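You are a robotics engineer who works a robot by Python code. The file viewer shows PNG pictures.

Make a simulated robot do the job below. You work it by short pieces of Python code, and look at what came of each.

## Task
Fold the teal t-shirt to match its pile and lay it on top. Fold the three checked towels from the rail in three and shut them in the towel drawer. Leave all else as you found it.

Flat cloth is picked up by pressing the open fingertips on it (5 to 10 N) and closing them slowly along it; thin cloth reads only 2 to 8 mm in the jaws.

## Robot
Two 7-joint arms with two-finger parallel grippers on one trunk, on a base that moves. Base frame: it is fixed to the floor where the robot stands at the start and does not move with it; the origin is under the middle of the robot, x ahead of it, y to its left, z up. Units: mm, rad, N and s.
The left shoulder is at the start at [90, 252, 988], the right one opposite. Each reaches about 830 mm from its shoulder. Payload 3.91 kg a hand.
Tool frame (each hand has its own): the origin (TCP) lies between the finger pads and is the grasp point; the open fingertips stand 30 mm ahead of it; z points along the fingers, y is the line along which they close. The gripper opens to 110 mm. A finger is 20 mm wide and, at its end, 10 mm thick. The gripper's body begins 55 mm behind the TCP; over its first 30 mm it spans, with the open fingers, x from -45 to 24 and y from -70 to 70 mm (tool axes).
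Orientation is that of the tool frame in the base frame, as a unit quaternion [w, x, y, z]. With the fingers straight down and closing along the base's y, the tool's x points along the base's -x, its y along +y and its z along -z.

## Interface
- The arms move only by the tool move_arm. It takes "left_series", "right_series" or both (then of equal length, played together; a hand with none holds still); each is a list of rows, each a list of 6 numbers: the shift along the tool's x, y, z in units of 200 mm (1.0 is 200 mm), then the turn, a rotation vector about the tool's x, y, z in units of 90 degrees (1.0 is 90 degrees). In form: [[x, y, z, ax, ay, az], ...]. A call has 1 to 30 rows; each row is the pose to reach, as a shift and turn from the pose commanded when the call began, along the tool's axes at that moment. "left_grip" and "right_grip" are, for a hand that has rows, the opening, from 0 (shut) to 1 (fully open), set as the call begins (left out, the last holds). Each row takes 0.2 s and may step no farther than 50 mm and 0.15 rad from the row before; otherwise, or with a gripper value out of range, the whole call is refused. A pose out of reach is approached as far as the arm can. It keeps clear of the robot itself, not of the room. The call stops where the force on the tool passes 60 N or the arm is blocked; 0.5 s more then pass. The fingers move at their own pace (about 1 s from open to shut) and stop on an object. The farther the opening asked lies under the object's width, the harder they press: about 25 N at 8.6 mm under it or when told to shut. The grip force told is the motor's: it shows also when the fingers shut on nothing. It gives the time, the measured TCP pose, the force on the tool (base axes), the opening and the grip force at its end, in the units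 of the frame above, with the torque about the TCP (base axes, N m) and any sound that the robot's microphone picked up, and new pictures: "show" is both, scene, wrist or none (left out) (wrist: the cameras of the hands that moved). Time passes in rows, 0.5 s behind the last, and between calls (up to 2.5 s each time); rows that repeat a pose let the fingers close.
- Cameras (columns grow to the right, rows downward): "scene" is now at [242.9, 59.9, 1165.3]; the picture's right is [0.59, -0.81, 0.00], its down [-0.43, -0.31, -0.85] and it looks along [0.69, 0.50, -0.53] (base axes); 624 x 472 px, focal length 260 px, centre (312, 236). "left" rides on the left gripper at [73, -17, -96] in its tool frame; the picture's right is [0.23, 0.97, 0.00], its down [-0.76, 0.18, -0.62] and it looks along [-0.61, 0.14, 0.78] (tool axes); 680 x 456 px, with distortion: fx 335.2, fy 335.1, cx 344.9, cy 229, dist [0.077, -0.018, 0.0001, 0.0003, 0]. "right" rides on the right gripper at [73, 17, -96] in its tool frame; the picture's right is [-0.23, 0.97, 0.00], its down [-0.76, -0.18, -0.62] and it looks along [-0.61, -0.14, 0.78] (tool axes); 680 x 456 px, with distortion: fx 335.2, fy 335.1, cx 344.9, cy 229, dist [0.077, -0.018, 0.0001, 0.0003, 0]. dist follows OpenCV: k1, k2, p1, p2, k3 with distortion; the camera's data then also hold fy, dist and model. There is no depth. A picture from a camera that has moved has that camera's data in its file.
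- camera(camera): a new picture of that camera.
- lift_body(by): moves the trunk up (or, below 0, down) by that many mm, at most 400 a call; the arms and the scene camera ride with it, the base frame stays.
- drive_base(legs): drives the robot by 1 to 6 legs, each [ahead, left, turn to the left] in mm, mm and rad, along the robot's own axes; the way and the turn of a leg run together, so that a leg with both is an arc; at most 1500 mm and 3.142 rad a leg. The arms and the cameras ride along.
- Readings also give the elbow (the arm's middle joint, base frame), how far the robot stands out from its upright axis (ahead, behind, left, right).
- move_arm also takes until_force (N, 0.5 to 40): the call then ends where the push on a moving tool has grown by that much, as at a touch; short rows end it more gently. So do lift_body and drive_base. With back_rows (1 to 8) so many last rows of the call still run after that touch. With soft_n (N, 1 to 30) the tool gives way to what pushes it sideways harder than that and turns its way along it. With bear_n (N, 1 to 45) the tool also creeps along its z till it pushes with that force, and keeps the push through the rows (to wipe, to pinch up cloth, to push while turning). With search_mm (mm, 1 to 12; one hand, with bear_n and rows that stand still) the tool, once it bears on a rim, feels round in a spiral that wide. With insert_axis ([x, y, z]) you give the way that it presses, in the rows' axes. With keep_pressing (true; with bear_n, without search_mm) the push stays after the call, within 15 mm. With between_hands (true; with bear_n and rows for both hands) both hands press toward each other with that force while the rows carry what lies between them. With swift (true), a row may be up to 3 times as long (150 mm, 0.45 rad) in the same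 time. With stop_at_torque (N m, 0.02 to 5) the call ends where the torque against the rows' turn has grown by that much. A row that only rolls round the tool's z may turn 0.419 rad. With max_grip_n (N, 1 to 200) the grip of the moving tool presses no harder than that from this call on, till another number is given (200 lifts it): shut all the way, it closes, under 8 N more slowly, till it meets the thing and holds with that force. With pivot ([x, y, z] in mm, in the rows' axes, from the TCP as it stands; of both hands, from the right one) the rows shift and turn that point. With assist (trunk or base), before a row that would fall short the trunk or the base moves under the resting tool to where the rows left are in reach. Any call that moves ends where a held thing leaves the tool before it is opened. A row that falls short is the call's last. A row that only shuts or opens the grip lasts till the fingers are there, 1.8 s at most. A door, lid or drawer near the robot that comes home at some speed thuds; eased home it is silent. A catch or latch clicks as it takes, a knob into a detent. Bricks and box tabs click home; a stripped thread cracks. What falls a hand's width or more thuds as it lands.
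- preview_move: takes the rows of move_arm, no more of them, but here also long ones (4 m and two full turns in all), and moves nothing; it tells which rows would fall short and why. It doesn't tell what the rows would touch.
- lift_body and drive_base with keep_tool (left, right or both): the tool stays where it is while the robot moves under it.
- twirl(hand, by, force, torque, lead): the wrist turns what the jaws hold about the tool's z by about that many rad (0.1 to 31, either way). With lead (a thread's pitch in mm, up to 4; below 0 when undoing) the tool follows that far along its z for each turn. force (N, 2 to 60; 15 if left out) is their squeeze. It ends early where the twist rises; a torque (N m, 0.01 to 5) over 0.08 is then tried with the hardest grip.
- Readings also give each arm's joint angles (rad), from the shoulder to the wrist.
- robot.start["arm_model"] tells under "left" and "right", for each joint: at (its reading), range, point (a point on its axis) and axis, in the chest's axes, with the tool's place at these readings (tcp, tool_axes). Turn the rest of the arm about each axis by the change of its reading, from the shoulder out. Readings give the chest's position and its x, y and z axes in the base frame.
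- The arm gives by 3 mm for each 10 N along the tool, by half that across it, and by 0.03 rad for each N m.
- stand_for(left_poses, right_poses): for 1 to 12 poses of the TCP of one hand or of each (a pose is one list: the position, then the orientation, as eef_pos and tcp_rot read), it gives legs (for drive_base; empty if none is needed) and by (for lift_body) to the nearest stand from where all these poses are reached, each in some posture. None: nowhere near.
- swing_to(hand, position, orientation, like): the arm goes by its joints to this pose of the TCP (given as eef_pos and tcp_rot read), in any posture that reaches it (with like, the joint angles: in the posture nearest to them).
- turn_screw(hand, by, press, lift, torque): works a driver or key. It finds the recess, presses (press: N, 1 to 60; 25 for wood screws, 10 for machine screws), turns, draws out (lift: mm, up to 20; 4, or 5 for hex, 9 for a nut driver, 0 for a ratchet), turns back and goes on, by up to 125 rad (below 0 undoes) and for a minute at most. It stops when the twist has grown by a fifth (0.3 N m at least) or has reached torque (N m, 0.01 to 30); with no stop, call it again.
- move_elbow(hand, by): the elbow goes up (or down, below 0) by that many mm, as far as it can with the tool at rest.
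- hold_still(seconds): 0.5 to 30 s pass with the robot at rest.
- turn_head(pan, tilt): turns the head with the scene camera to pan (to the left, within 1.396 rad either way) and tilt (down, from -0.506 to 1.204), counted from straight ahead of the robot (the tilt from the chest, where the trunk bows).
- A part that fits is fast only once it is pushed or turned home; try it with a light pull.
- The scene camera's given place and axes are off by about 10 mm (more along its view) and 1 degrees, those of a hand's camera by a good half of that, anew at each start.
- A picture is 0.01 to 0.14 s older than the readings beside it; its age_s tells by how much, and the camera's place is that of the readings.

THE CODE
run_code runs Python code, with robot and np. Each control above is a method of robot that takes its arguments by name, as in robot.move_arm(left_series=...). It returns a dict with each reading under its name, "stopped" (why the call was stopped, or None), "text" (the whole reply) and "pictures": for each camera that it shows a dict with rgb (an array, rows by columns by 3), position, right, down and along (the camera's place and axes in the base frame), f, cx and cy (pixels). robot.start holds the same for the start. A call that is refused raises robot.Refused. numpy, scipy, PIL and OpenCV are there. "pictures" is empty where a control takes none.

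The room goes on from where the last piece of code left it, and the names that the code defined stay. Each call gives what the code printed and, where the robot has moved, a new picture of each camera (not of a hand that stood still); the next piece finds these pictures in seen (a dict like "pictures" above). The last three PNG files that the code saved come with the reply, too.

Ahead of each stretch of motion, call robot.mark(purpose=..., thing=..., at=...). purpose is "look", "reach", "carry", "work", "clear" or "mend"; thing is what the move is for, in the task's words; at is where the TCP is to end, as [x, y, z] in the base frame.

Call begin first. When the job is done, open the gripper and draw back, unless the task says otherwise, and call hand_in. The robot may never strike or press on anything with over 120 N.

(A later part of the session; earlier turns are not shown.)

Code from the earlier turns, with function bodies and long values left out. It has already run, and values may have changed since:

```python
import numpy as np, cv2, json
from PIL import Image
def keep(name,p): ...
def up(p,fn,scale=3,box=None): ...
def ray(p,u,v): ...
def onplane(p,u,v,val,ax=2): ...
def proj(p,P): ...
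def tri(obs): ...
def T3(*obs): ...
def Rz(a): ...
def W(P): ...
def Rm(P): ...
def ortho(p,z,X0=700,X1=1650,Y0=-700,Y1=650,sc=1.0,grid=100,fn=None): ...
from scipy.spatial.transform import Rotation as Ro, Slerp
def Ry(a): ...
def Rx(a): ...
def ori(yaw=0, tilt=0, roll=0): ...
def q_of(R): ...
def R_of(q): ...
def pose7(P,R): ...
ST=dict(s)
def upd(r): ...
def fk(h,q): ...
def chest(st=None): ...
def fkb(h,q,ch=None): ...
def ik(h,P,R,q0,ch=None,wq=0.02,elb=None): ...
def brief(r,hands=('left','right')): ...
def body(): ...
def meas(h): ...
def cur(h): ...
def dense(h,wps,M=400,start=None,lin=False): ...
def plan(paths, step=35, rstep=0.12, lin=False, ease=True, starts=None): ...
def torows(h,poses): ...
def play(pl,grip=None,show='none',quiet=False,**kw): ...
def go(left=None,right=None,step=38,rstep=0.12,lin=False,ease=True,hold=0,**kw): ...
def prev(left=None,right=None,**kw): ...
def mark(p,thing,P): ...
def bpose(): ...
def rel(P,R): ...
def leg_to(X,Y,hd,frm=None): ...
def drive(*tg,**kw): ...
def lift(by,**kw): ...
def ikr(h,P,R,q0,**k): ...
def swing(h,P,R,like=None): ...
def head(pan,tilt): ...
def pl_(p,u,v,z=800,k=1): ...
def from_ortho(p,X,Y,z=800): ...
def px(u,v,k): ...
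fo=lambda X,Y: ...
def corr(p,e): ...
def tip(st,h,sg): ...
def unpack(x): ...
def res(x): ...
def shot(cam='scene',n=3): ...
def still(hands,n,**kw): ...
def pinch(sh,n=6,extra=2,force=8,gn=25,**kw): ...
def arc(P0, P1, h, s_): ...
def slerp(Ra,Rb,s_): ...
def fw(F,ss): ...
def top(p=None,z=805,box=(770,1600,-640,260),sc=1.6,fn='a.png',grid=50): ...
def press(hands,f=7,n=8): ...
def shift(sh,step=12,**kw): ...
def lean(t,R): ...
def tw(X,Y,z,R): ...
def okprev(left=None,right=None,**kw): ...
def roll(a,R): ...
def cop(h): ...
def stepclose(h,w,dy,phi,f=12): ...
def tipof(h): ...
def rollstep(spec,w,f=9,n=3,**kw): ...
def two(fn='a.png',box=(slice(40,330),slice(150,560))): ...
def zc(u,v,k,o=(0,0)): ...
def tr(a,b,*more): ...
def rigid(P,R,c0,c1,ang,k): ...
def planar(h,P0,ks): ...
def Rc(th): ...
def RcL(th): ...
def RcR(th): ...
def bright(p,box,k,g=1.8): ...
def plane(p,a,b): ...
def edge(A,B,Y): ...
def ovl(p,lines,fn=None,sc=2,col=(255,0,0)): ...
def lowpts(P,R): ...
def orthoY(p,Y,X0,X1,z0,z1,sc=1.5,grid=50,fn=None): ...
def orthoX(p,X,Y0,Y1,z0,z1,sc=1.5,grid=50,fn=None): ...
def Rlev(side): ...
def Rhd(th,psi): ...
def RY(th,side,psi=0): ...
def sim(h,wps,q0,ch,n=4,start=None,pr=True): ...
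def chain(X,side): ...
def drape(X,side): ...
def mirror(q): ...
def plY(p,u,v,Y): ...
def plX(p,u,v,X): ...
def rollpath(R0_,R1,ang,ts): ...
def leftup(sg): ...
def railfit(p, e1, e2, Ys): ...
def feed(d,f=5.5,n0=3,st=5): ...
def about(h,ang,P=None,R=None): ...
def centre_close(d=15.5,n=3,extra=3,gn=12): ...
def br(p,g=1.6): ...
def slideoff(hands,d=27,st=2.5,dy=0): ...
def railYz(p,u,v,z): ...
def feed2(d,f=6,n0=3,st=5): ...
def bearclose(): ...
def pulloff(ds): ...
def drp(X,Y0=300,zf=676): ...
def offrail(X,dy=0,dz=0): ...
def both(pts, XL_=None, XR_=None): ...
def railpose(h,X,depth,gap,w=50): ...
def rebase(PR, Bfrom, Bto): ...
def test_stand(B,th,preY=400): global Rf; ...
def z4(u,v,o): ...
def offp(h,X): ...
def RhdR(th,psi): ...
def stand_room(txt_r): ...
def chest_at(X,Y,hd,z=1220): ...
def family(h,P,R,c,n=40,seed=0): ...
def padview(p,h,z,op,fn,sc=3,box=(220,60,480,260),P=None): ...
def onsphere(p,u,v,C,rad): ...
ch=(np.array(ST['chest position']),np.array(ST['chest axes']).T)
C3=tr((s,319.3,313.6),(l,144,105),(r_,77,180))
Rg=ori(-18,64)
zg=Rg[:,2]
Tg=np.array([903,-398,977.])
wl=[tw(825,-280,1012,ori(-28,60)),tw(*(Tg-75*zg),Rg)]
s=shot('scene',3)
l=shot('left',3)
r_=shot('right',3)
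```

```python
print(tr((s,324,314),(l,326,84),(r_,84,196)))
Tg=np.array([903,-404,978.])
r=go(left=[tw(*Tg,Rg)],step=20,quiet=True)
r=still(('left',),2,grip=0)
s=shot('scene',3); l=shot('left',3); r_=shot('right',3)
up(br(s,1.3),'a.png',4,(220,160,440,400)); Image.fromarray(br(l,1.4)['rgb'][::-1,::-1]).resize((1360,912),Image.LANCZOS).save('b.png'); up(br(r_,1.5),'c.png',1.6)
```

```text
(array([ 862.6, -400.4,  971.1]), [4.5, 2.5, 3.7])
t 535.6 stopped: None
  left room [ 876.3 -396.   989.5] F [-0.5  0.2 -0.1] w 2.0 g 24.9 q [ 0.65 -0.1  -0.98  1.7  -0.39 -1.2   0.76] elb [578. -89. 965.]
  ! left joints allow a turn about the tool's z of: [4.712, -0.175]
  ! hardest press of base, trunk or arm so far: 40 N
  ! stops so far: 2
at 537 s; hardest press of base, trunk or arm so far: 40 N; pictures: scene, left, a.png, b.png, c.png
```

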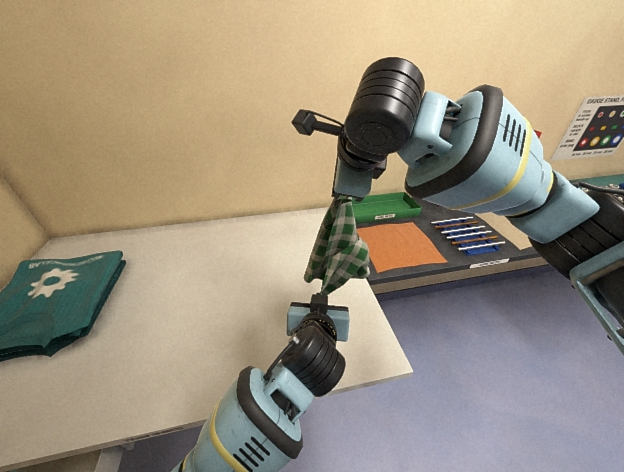

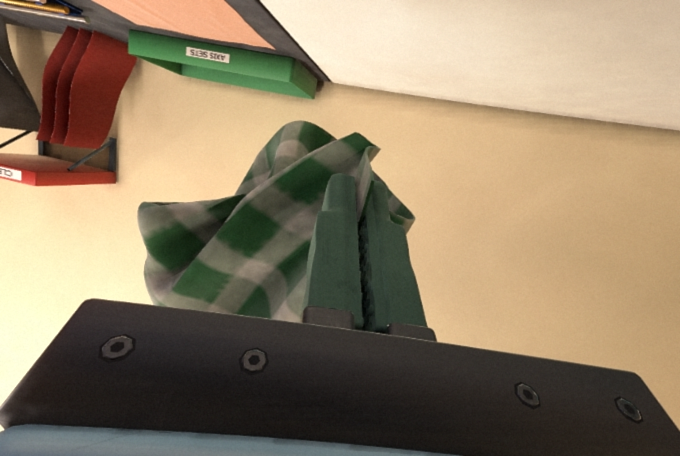

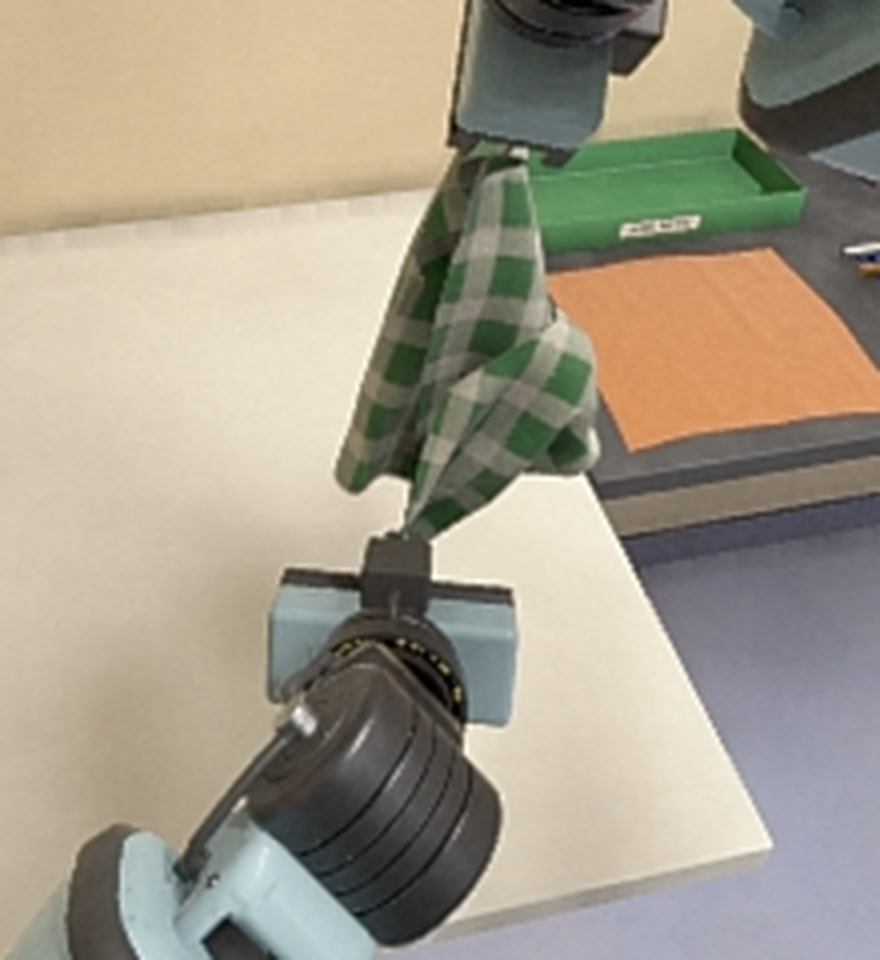

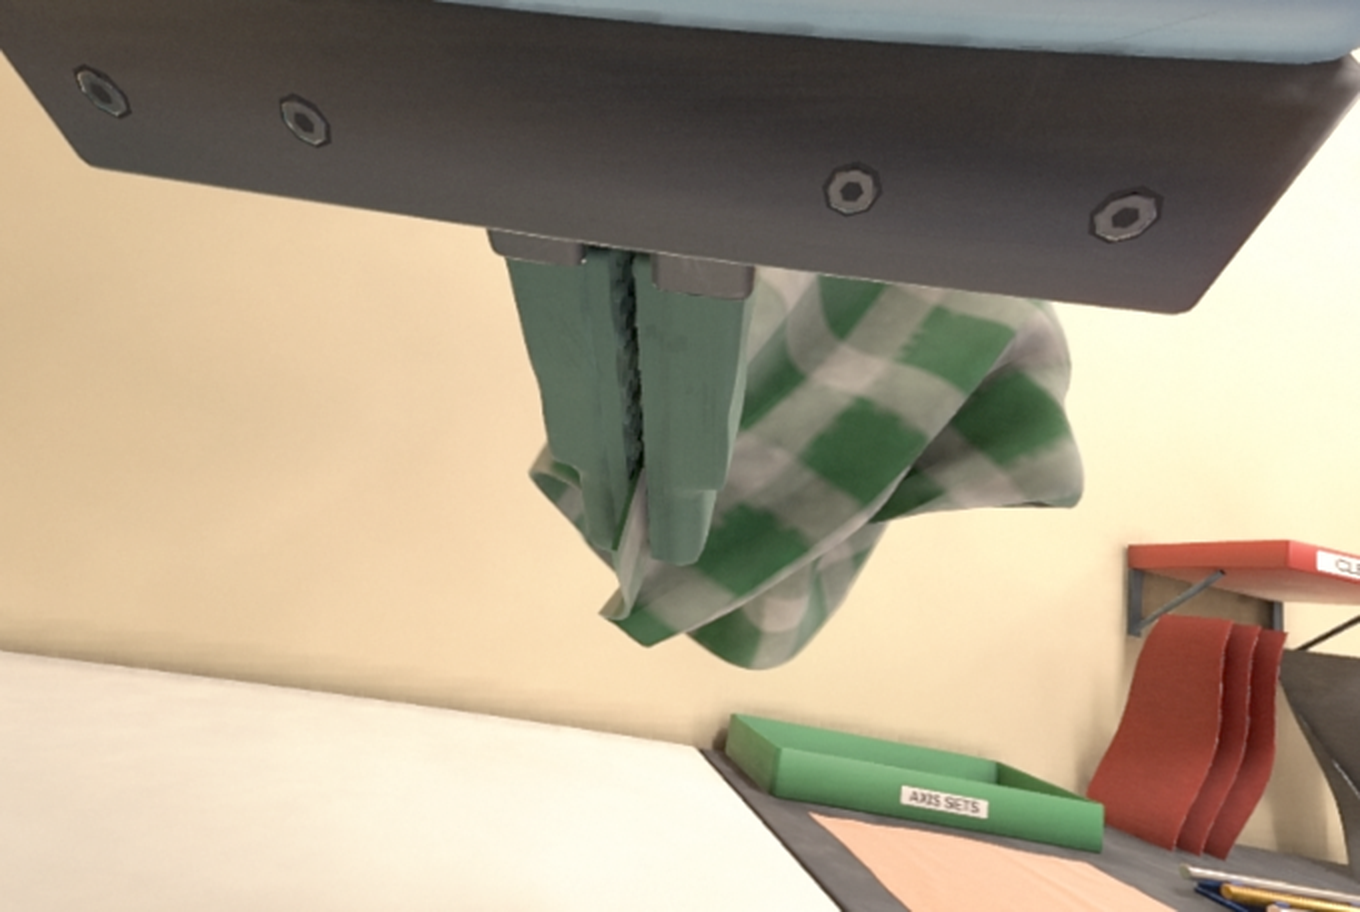

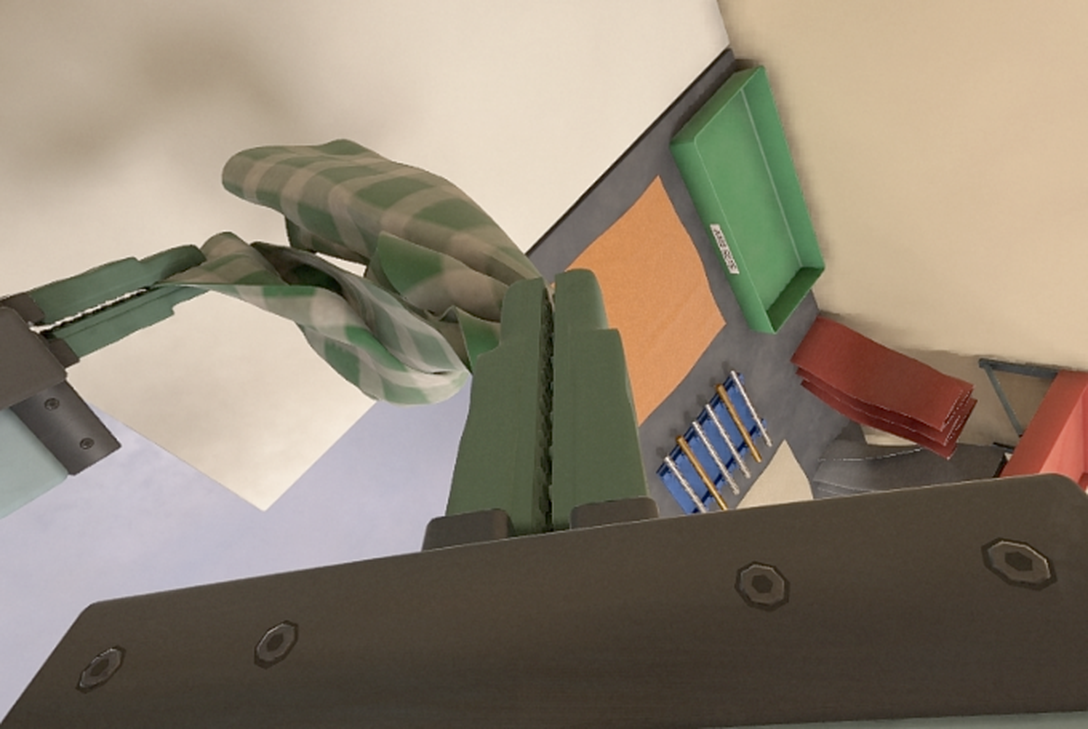

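```python
Rg2=ori(-50,70)
wl=[tw(880,-320,1010,ori(-30,66)),tw(900,-205,1085,Rg2)]
Rr2=lean(45,ori(-70))
wr=[tw(955,-445,1215,lean(43,ori(-92))),tw(955,-455,1205,Rr2)]
okprev(left=wl,right=wr)
mark('mend','green checked towel',wl[-1][0])
r=go(left=wl,right=wr,step=22,rstep=0.1)
print(np.linalg.norm(tipof('left')-tipof('right')))
s=shot('scene',2); l=shot('left',2); r_=shot('right',2)
up(br(s,1.3),'a.png',4,(150,120,430,380)); Image.fromarray(br(l,1.4)['rgb'][::-1,::-1]).resize((1020,684),Image.LANCZOS).save('b.png'); up(br(r_,1.5),'c.png',1.5)
```

```text
t 539.6 stopped: None
  left room [ 880.2 -183.5 1093. ] F [-0.6 -0.4 -0.4] w 2.0 g 24.5 q [ 0.85  0.79 -0.79  2.13  0.87 -0.7   0.22] elb [ 586.  189. 1069.]
  right room [ 933.4 -454.4 1226.1] F [0.1 0.2 0.5] w 1.4 g 24.5 q [ 1.72  0.68 -1.19  1.95  0.94 -1.62  2.35] elb [ 691. -723. 1254.]
  ! left joints allow a turn about the tool's z of: [5.585, -3.491]
  ! right joints allow a turn about the tool's z of: [1.047, -5.585]
  ! hardest press of base, trunk or arm so far: 40 N
  ! stops so far: 2
283.1465141236151
at 541 s; hardest press of base, trunk or arm so far: 40 N; pictures: scene, right, left, a.png, b.png, c.png
```

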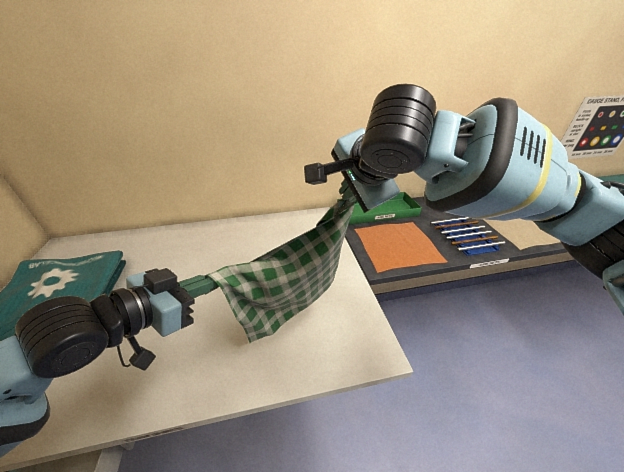

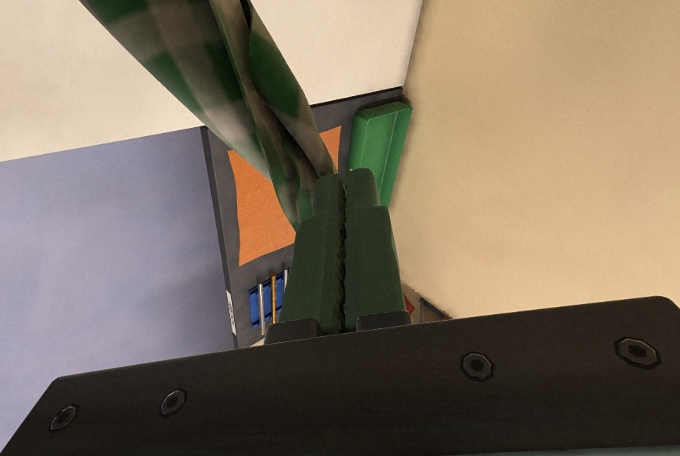

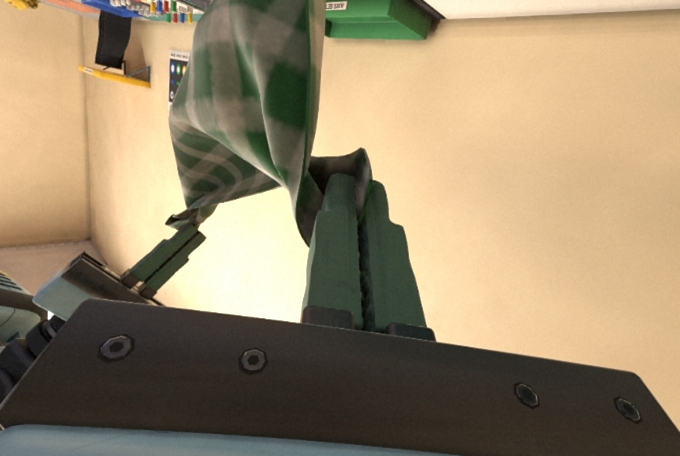

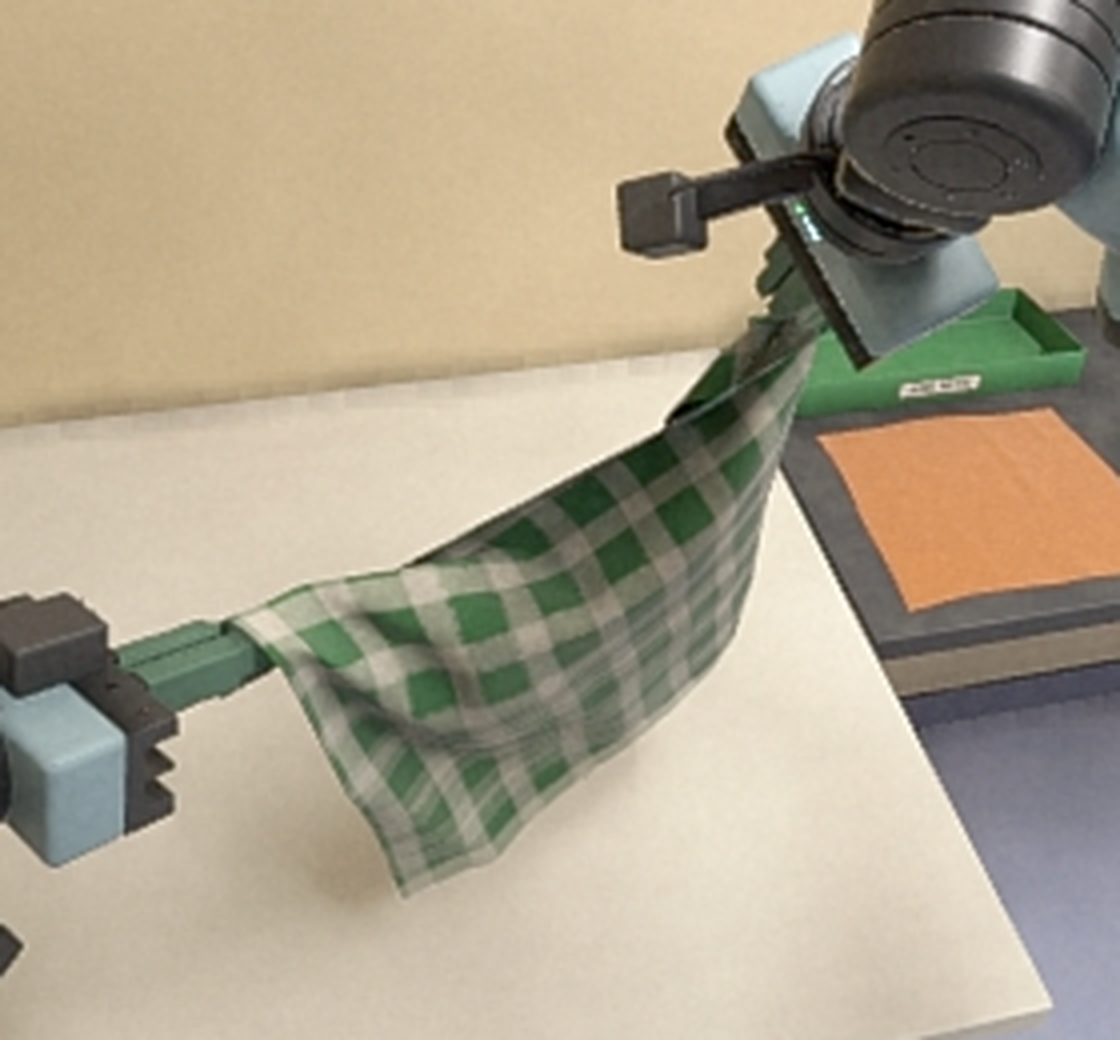

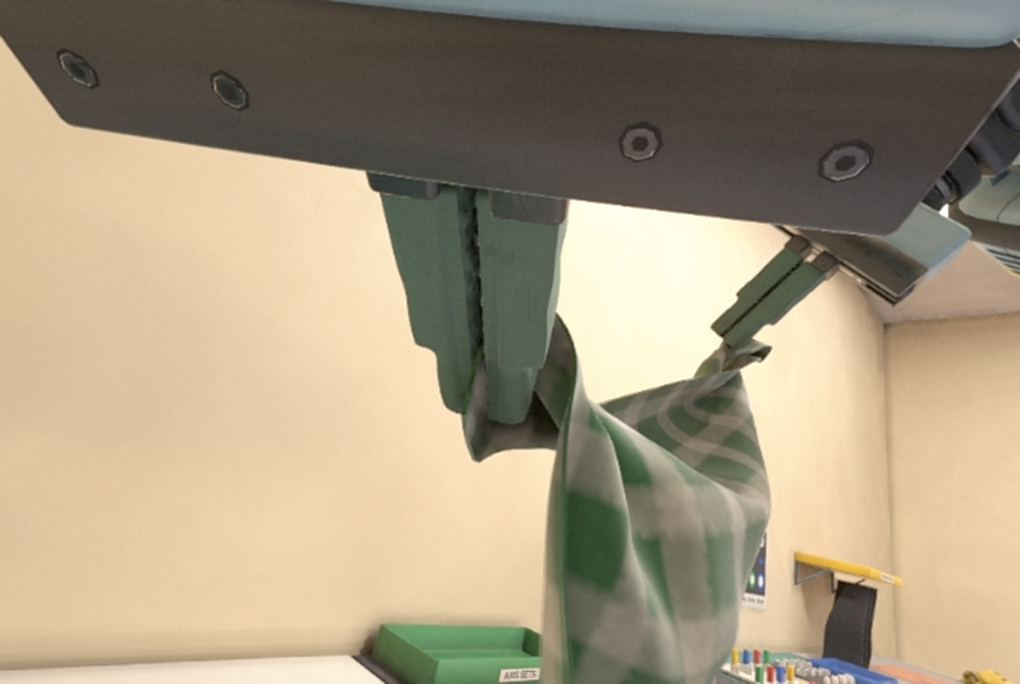

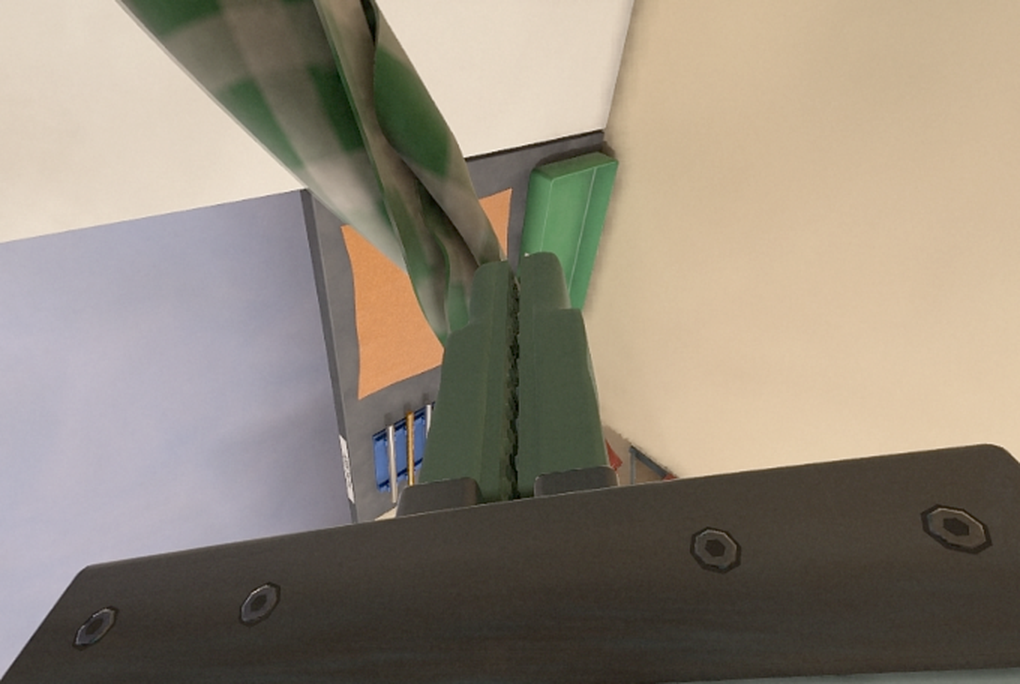

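```python
RLf=Rz(np.radians(-70))@Ry(np.radians(42))@Rlev('L')
RLh=Rz(np.radians(-70))@Ry(np.radians(25))@Rlev('L')
RRh=lean(18,ori(70))
SL=Slerp([0,1],Ro.from_matrix([cur('left')[1],RLh]))
RRs=[lean(38,ori(-25)),lean(28,ori(22)),RRh]
wl=[tw(860,-150,1095,SL(0.33).as_matrix()),tw(800,-105,1100,SL(0.66).as_matrix()),tw(740,-80,1100,RLh)]
wr=[tw(900,-445,1165,RRs[0]),tw(820,-432,1120,RRs[1]),tw(740,-422,1100,RRs[2])]
sim('left',wl,ST['left_joint angles'],ch,start=cur('left')); sim('right',wr,ST['right_joint angles'],ch,start=cur('right'))
prev(left=wl,right=wr)
print([np.linalg.norm(a[0]+30*a[1][:,2]-b[0]-30*b[1][:,2]).round() for a,b in zip(wl,wr)])
```

```text
l [ 860. -150. 1095.] [ 0.93  1.12 -0.92  2.18  1.38 -0.42 -0.66] 0.0 0.0 elb [ 543.  257. 1142.] wr [ 747.   26. 1163.]
l [ 800. -105. 1100.] [ 0.71  1.35 -0.71  2.27  2.   -0.45 -1.76] 0.0 0.0 elb [ 482.  288. 1182.] wr [ 711.   82. 1175.]
l [ 740.  -80. 1100.] [ 0.58  1.6  -0.64  2.36  2.38 -0.48 -2.66] 0.0 0.0 elb [ 439.  302. 1253.] wr [ 672.  107. 1193.]
r [ 900. -445. 1165.] [ 1.77  0.72 -1.32  2.09  1.07 -1.64  1.73] 0.0 0.0 elb [ 682. -734. 1266.] wr [ 764. -445. 1338.]
r [ 820. -432. 1120.] [ 1.81  0.73 -1.42  2.26  1.24 -1.67  1.11] 0.0 0.0 elb [ 680. -736. 1273.] wr [ 717. -432. 1314.]
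r [ 740. -422. 1100.] [ 1.84  0.71 -1.44  2.4   1.45 -1.68  0.45] 0.0 0.0 elb [ 684. -729. 1281.] wr [ 672. -422. 1309.]
24 rows: every row is in reach
[np.float64(306.0), np.float64(328.0), np.float64(342.0)]
at 542 s; hardest press of base, trunk or arm so far: 40 N; pictures: scene
```

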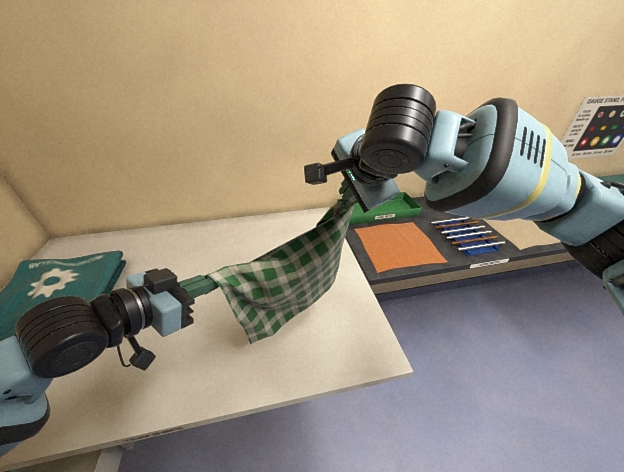

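```python
RLh=Rz(np.radians(-65))@Ry(np.radians(32))@Rlev('L')
RRh=lean(15,ori(80))
SL=Slerp([0,1],Ro.from_matrix([cur('left')[1],RLh]))
RRs=[lean(38,ori(-30)),lean(28,ori(10)),lean(20,ori(45)),RRh]
wl=[tw(870,-165,1090,SL(0.2).as_matrix()),tw(800,-130,1085,SL(0.45).as_matrix()),tw(745,-112,1010,SL(0.75).as_matrix()),tw(740,-110,890,RLh)]
wr=[tw(900,-458,1150,RRs[0]),tw(810,-455,1090,RRs[1]),tw(745,-452,1010,RRs[2]),tw(740,-452,890,RRs[3])]
qL=sim('left',wl,ST['left_joint angles'],ch,start=cur('left'))[-1]; qR=sim('right',wr,ST['right_joint angles'],ch,start=cur('right'))[-1]
prev(left=wl,right=wr)
c1=chest_at(514,-285,0,1252)
sim('left',[tw(850,-110,860,RLh),tw(950,-110,840,RLf),tw(1045,-110,820,RLf)],qL,c1,start=tw(850,-110,890,RLh))
sim('right',[tw(850,-452,860,RRh),tw(950,-452,840,RRh),tw(1040,-452,812,lean(15,ori(90)))],qR,c1,start=tw(850,-452,890,RRh));
```

```text
l [ 870. -165. 1090.] [ 0.91  1.02 -0.88  2.19  1.14 -0.54 -0.23] 0.0 0.0 elb [ 558.  241. 1122.] wr [ 750.    2. 1167.]
l [ 800. -130. 1085.] [ 0.89  1.31 -0.94  2.35  1.42 -0.39 -0.84] 0.0 0.0 elb [ 500.  283. 1179.] wr [ 696.   45. 1169.]
l [ 745. -112. 1010.] [ 0.74  1.41 -1.06  2.37  1.58 -0.28 -1.67] 0.0 0.0 elb [ 469.  293. 1193.] wr [ 658.   63. 1110.]
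l [ 740. -110.  890.] [ 0.62  1.25 -1.18  2.15  1.56 -0.24 -2.31] 0.0 0.0 elb [ 483.  275. 1136.] wr [ 661.   59. 1007.]
r [ 900. -458. 1150.] [ 1.73  0.76 -1.32  2.12  1.04 -1.61  1.8 ] 0.0 0.0 elb [ 673. -745. 1255.] wr [ 764. -458. 1323.]
r [ 810. -455. 1090.] [ 1.73  0.82 -1.43  2.34  1.17 -1.63  1.31] 0.0 0.0 elb [ 662. -759. 1252.] wr [ 707. -455. 1284.]
r [ 745. -452. 1010.] [ 1.65  0.83 -1.61  2.46  1.1  -1.57  0.85] 0.0 0.0 elb [ 659. -760. 1227.] wr [ 670. -452. 1217.]
r [ 740. -452.  890.] [ 1.52  0.78 -1.88  2.29  0.87 -1.35  0.26] 0.0 0.0 elb [ 662. -749. 1186.] wr [ 683. -452. 1102.]
25 rows: every row is in reach
l [ 850. -110.  860.] [ 0.57  1.21 -1.18  2.09  1.65 -0.2  -2.46] 0.0 0.0 elb [ 597.  269. 1121.] wr [771.  59. 977.]
l [ 950. -110.  840.] [ 0.84  0.98 -1.18  1.77  1.63 -0.59 -2.42] 0.0 0.0 elb [ 669.  228. 1090.] wr [894.  44. 987.]
l [1045. -110.  820.] [ 0.93  0.73 -1.12  1.33  1.8  -0.75 -2.69] 0.0 0.0 elb [ 724.  169. 1064.] wr [989.  44. 967.]
r [ 850. -452.  860.] [ 1.47  0.76 -1.92  2.27  0.78 -1.33  0.29] 0.0 0.0 elb [ 780. -746. 1166.] wr [ 793. -452. 1072.]
r [ 950. -452.  840.] [ 1.5   0.67 -1.87  1.91  0.93 -1.17  0.04] 0.0 0.0 elb [ 799. -722. 1169.] wr [ 893. -452. 1052.]
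r [1040. -452.  812.] [ 1.49  0.52 -1.87  1.5   1.09 -1.02 -0.38] 0.0 0.0 elb [ 823. -678. 1161.] wr [ 983. -452. 1024.]
at 542 s; hardest press of base, trunk or arm so far: 40 N; pictures: scene
```

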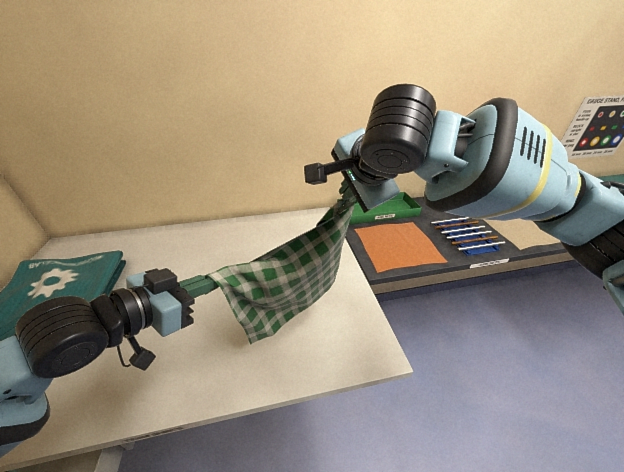

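```python
mark('carry','green checked towel',wr[-1][0])
r=go(left=wl,right=wr,step=26,rstep=0.11,hold=2)
print(tipof('left'),tipof('right'))
s=shot('scene',2); l=shot('left',2); r_=shot('right',2)
up(br(s,1.2),'a.png',2); up(br(l,1.4),'b.png',1.5); up(br(r_,1.5),'c.png',1.5)
```

```text
t 548.6 stopped: None
  left room [726.  -88.8 903.6] F [-0.3 -0.5 -0.2] w 2.0 g 24.5 q [ 0.68  1.25 -1.27  2.15  1.52 -0.2  -2.26] elb [ 486.  275. 1141.]
  right room [ 731.8 -452.2  918.8] F [-0.5  0.4  0.1] w 1.4 g 24.8 q [ 1.52  0.78 -1.88  2.29  0.87 -1.35  0.25] elb [ 661. -748. 1185.]
  ! left joints allow a turn about the tool's z of: [0.698, -5.236]
  ! right joints allow a turn about the tool's z of: [3.665, -3.665]
  ! hardest press of base, trunk or arm so far: 40 N
  ! stops so far: 2
[ 736.98314875 -111.80050581  887.74935416] [ 739.60053776 -452.24081101  889.82811213]
at 550 s; hardest press of base, trunk or arm so far: 40 N; pictures: scene, right, left, a.png, b.png, c.png
```

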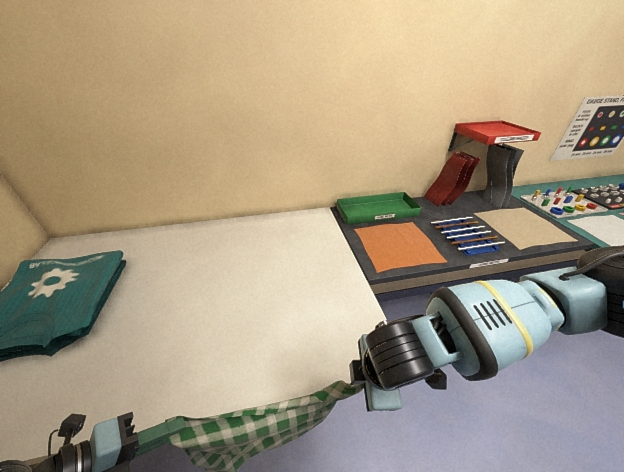

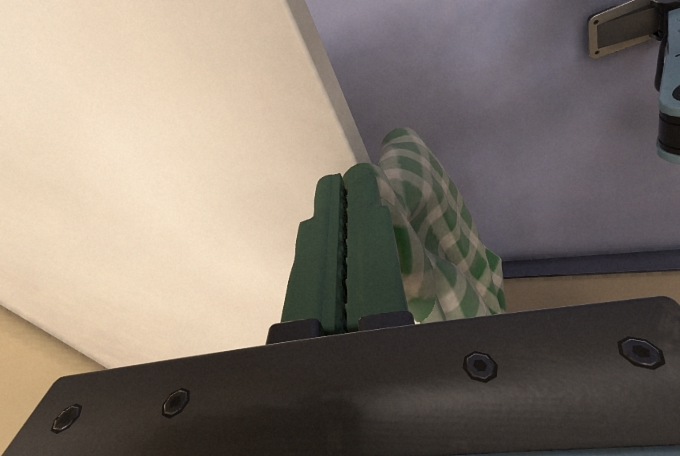

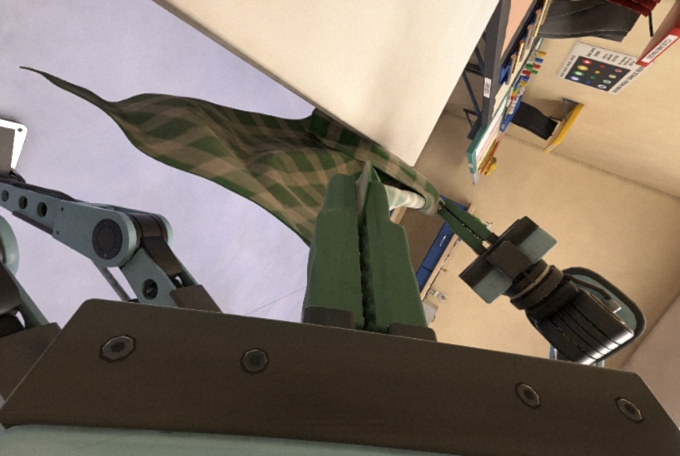

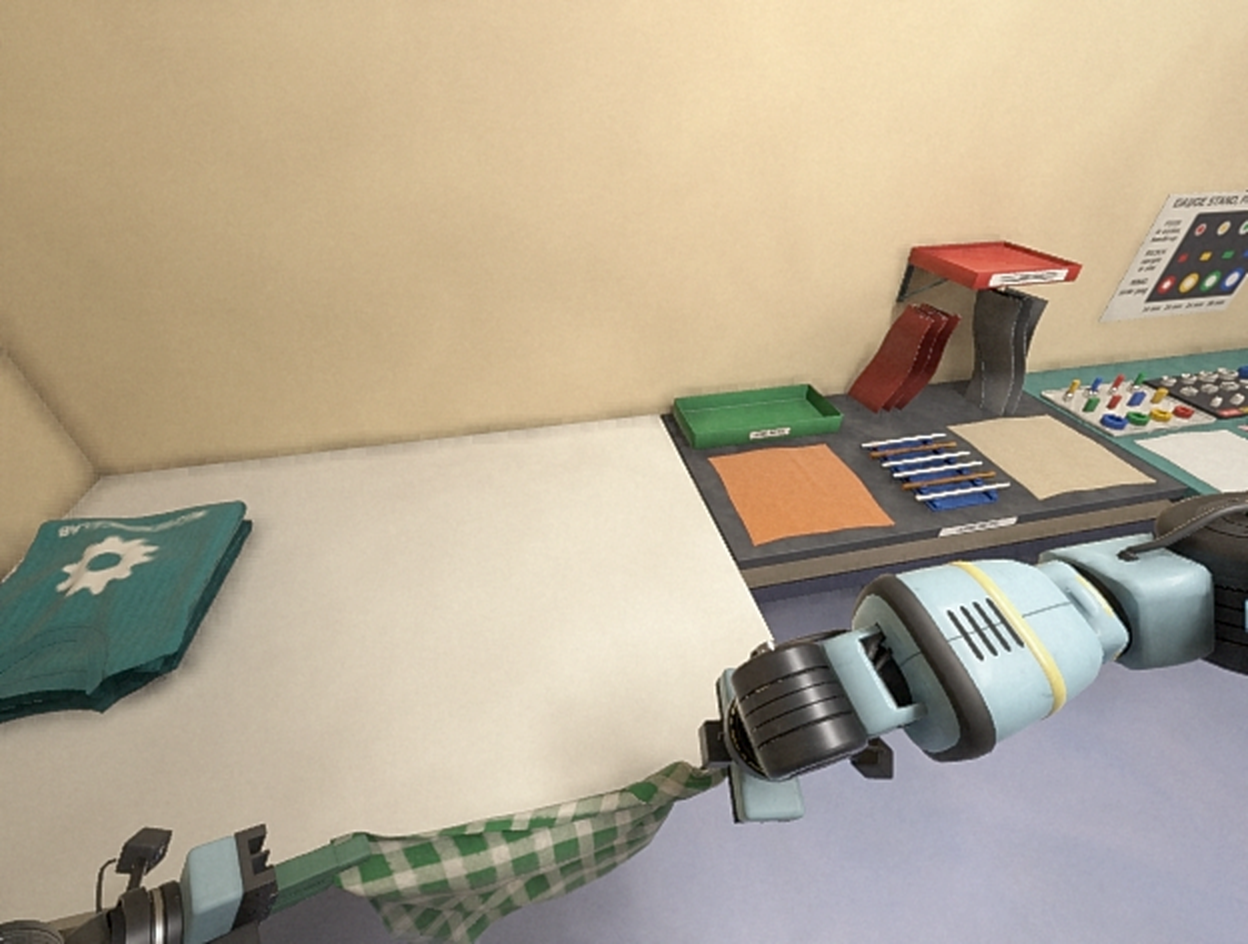

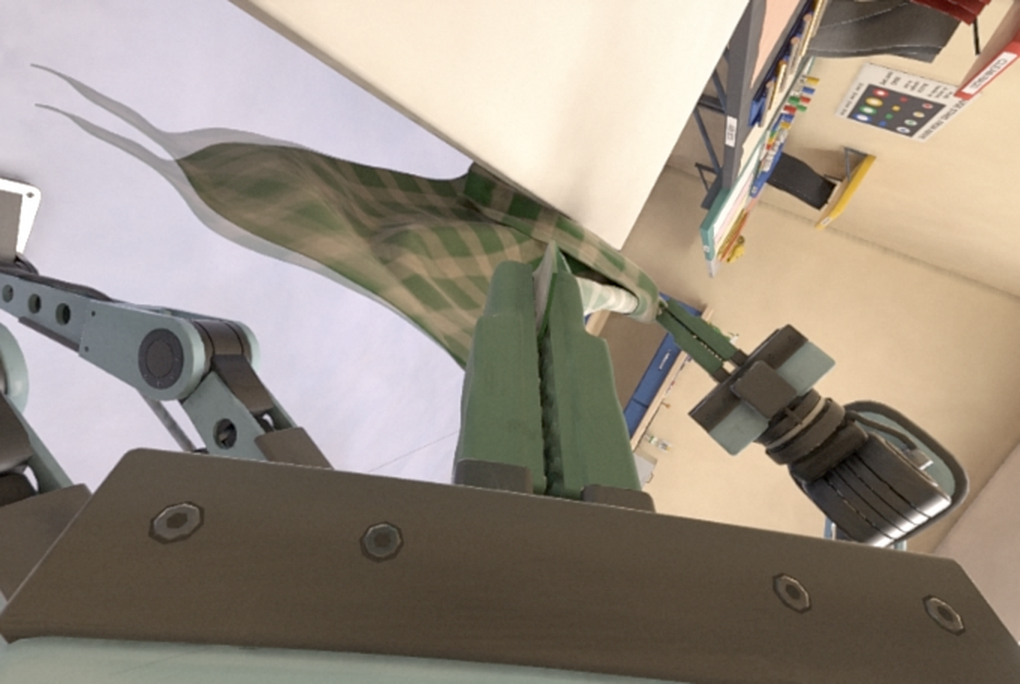

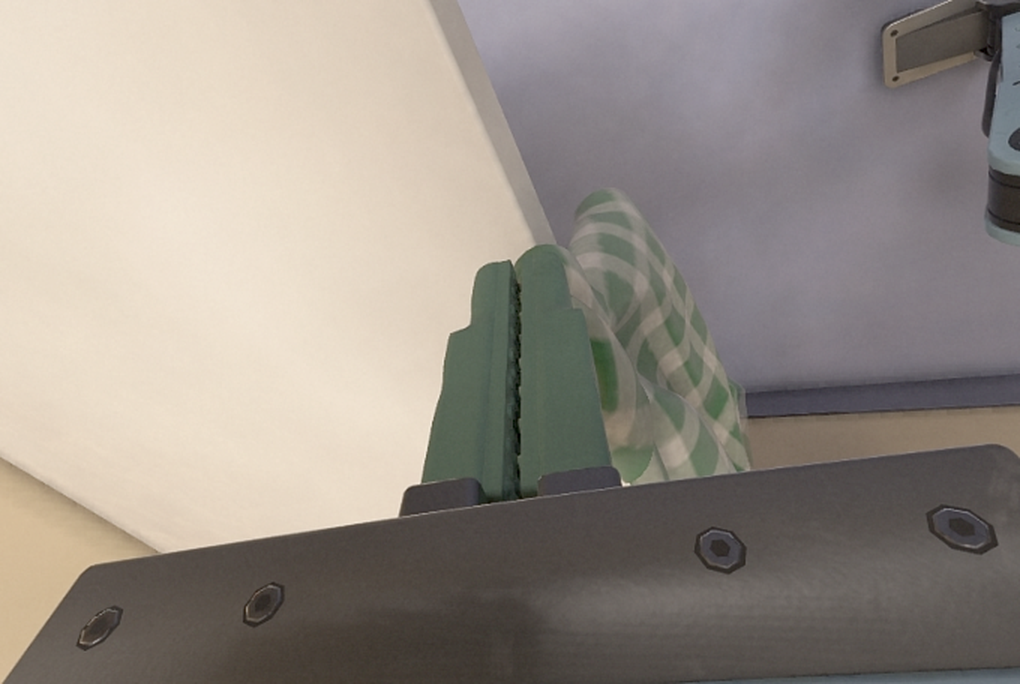

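```python
mark('look','green checked towel',cur('right')[0])
r=head(0,1.1)
s=shot('scene',4); l=shot('left',4); r_=shot('right',4)
up(br(s,1.3),'a.png',4,(170,200,470,420)); up(br(l,1.6),'b.png',2.6,(0,20,520,300)); up(br(r_,1.6),'c.png',4,(300,100,560,350))
```

```text
at 551 s; hardest press of base, trunk or arm so far: 40 N; pictures: scene, a.png, b.png, c.png
```

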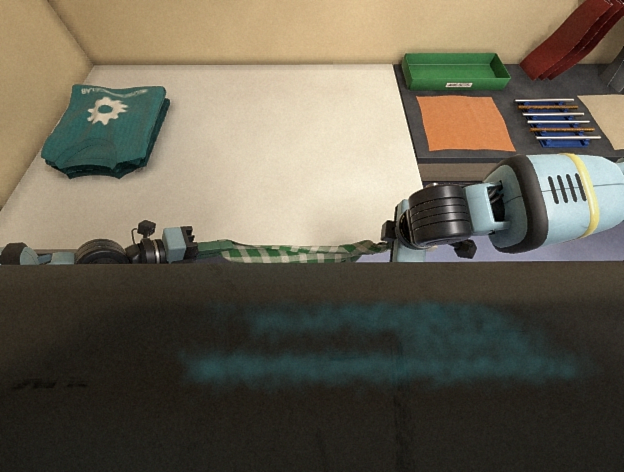

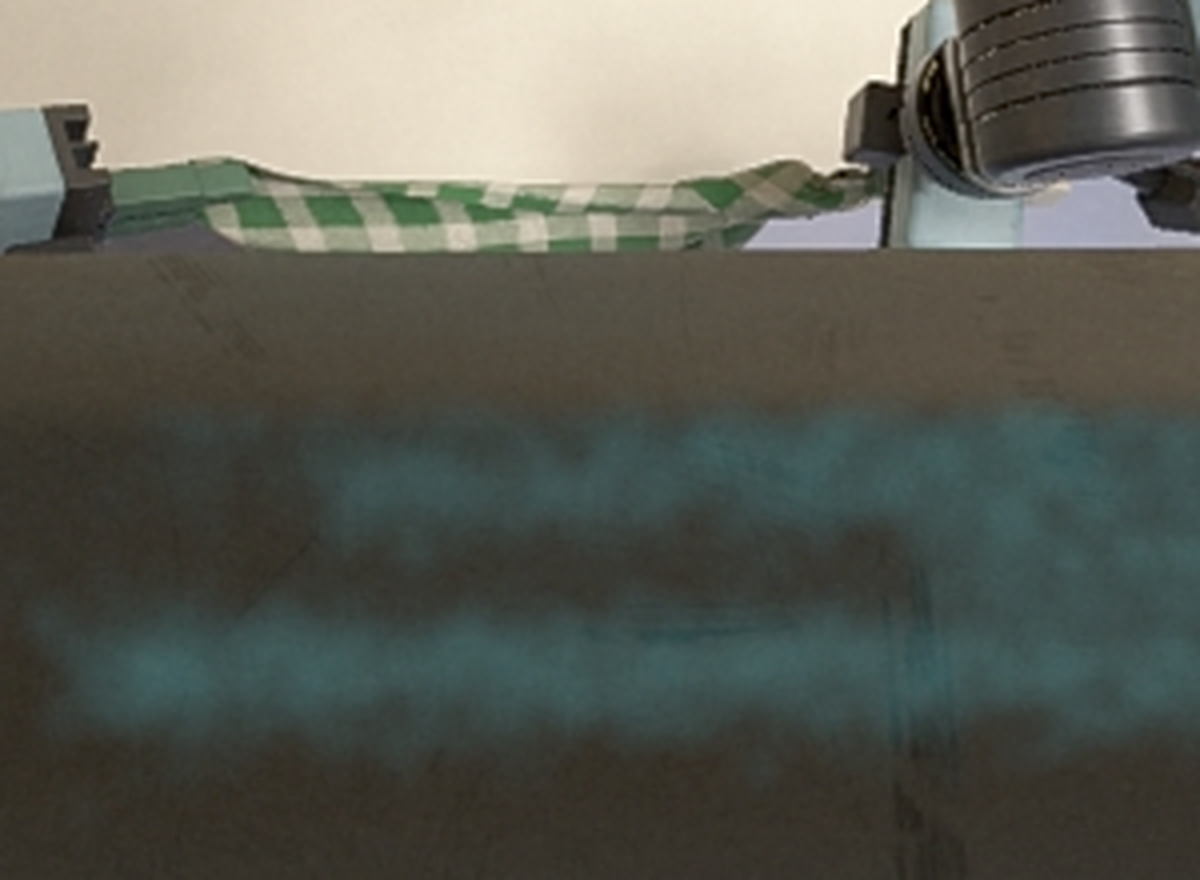

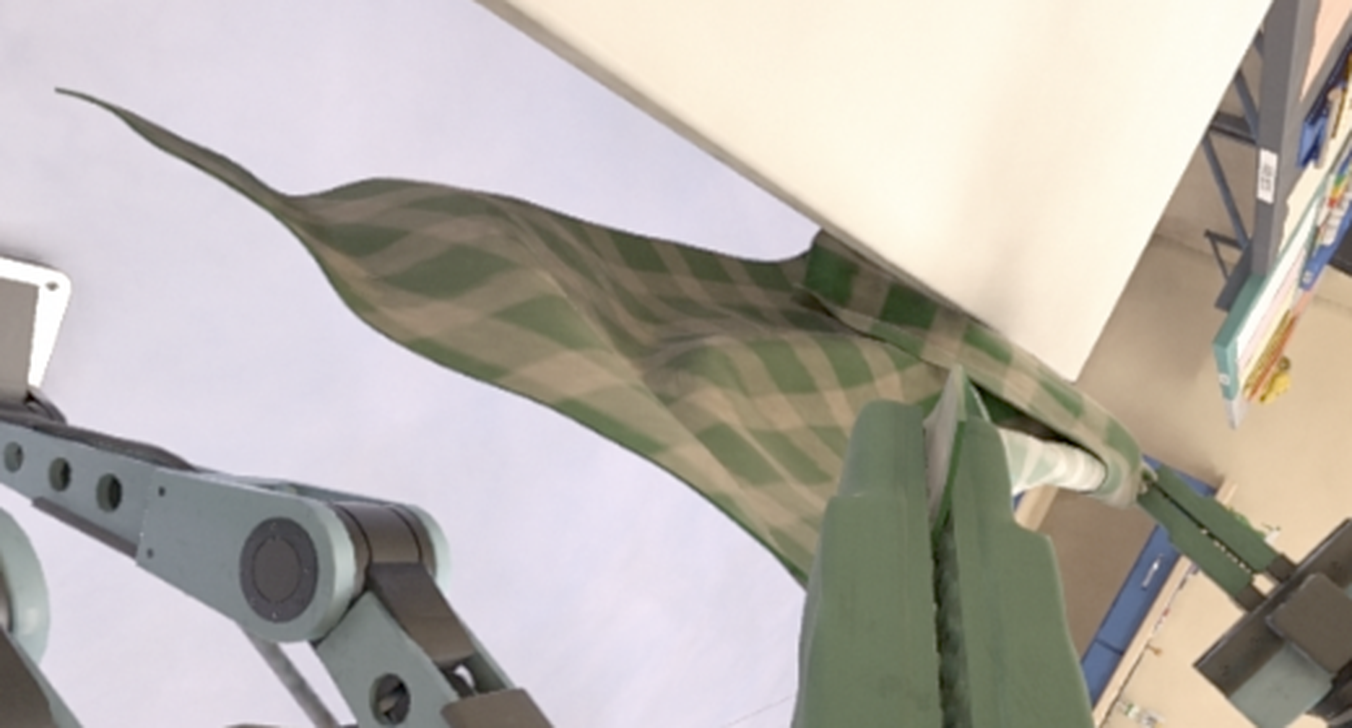

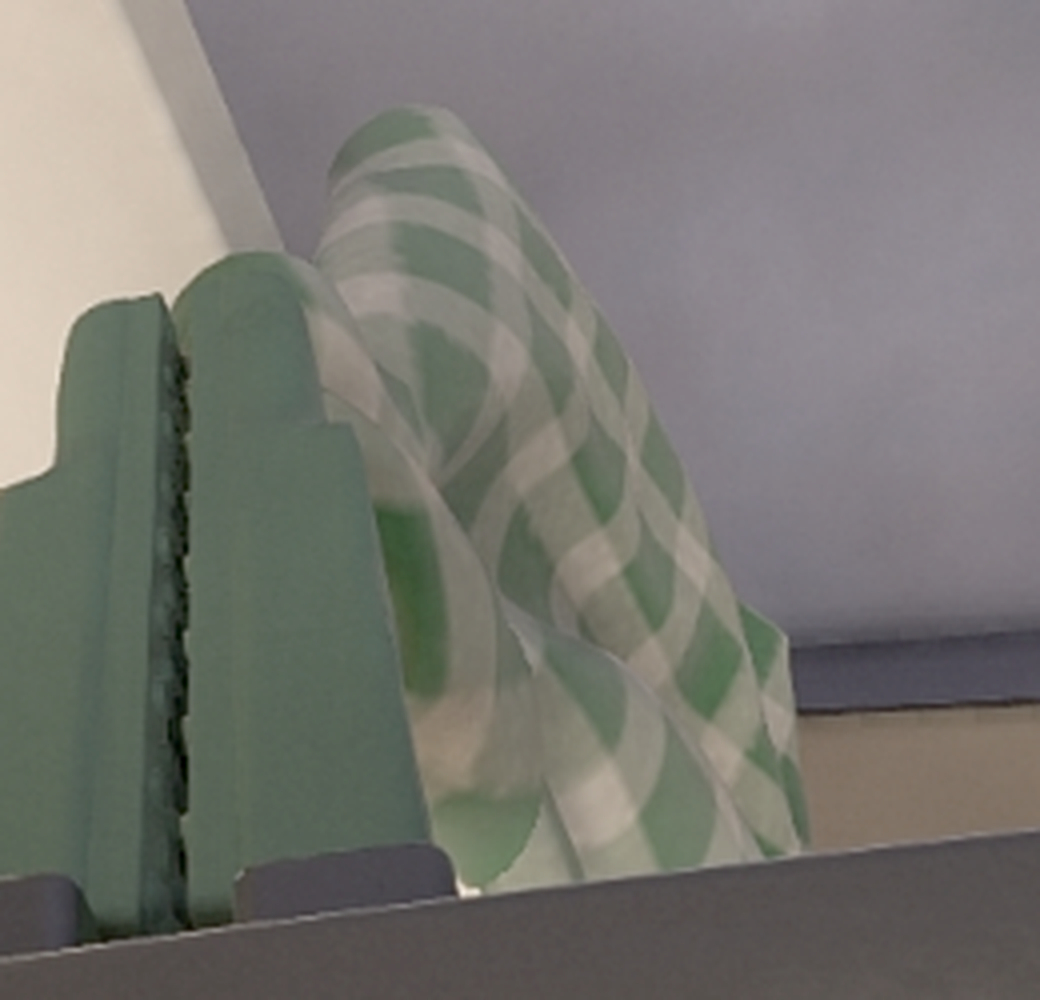

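```python
RLk=lean(58,ori(-90))
SL=Slerp([0,1],Ro.from_matrix([cur('left')[1],RLk]))
RRk=ori(72,50)
SR=Slerp([0,1],Ro.from_matrix([cur('right')[1],RRk]))
wl=[tw(748,-115,1070,SL(0.1).as_matrix()),tw(860,-165,1190,SL(0.55).as_matrix()),tw(950,-230,1285,RLk)]
wr=[tw(748,-452,1060,SR(0.2).as_matrix()),tw(850,-470,1090,SR(0.6).as_matrix()),tw(945,-400,1030,RRk)]
qL=sim('left',wl,ST['left_joint angles'],ch,start=cur('left'))[-1]; qR=sim('right',wr,ST['right_joint angles'],ch,start=cur('right'))[-1]
prev(left=wl,right=wr)
pl=plan({'left':wl,'right':wr},30,0.11); print([np.linalg.norm(a[0]+30*a[1][:,2]-b[0]-30*b[1][:,2]).round() for a,b in zip(pl['left'],pl['right'])])
```

```text
l [ 748. -115. 1070.] [ 1.72  1.45 -1.82  2.49  1.3  -0.4  -1.5 ] 2.8 0.01 elb [ 482.  295. 1242.] wr [ 655.   46. 1186.]
l [ 860. -165. 1190.] [ 2.19  0.95 -1.85  2.39  0.86 -0.93 -0.29] 0.0 0.0 elb [ 614.  222. 1337.] wr [ 697.  -74. 1307.]
l [ 950. -230. 1285.] [ 2.31  0.39 -1.75  1.87  1.06 -1.37 -0.01] 0.0 0.0 elb [ 686.   68. 1417.] wr [ 763. -230. 1402.]
r [ 748. -452. 1060.] [ 1.82  0.95 -1.58  2.42  1.4  -1.38  0.11] 0.0 0.0 elb [ 629. -790. 1268.] wr [ 692. -488. 1270.]
r [ 850. -470. 1090.] [ 1.73  1.06 -1.47  2.04  1.67 -1.09 -0.35] 0.0 0.0 elb [ 601. -812. 1251.] wr [ 797. -574. 1276.]
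r [ 945. -400. 1030.] [ 1.46  0.81 -1.4   1.61  1.88 -0.8  -0.69] 0.0 0.0 elb [ 655. -757. 1185.] wr [ 893. -560. 1171.]
17 rows: left hand would fall short: row 7, 8, 9 (row 7: joint 4 at its end (1 is at the shoulder); short by 10.0 mm and 0.017 rad; another posture of the arm reaches the last pose; with assist the robot looks for a place from which the rows are in reach)
[np.float64(340.0), np.float64(339.0), np.float64(339.0), np.float64(339.0), np.float64(338.0), np.float64(338.0), np.float64(337.0), np.float64(337.0), np.float64(336.0), np.float64(333.0), np.float64(330.0), np.float64(325.0), np.float64(319.0), np.float64(313.0), np.float64(306.0), np.float64(301.0), np.float64(299.0), np.float64(301.0), np.float64(307.0)]
at 551 s; hardest press of base, trunk or arm so far: 40 N; pictures: scene
```

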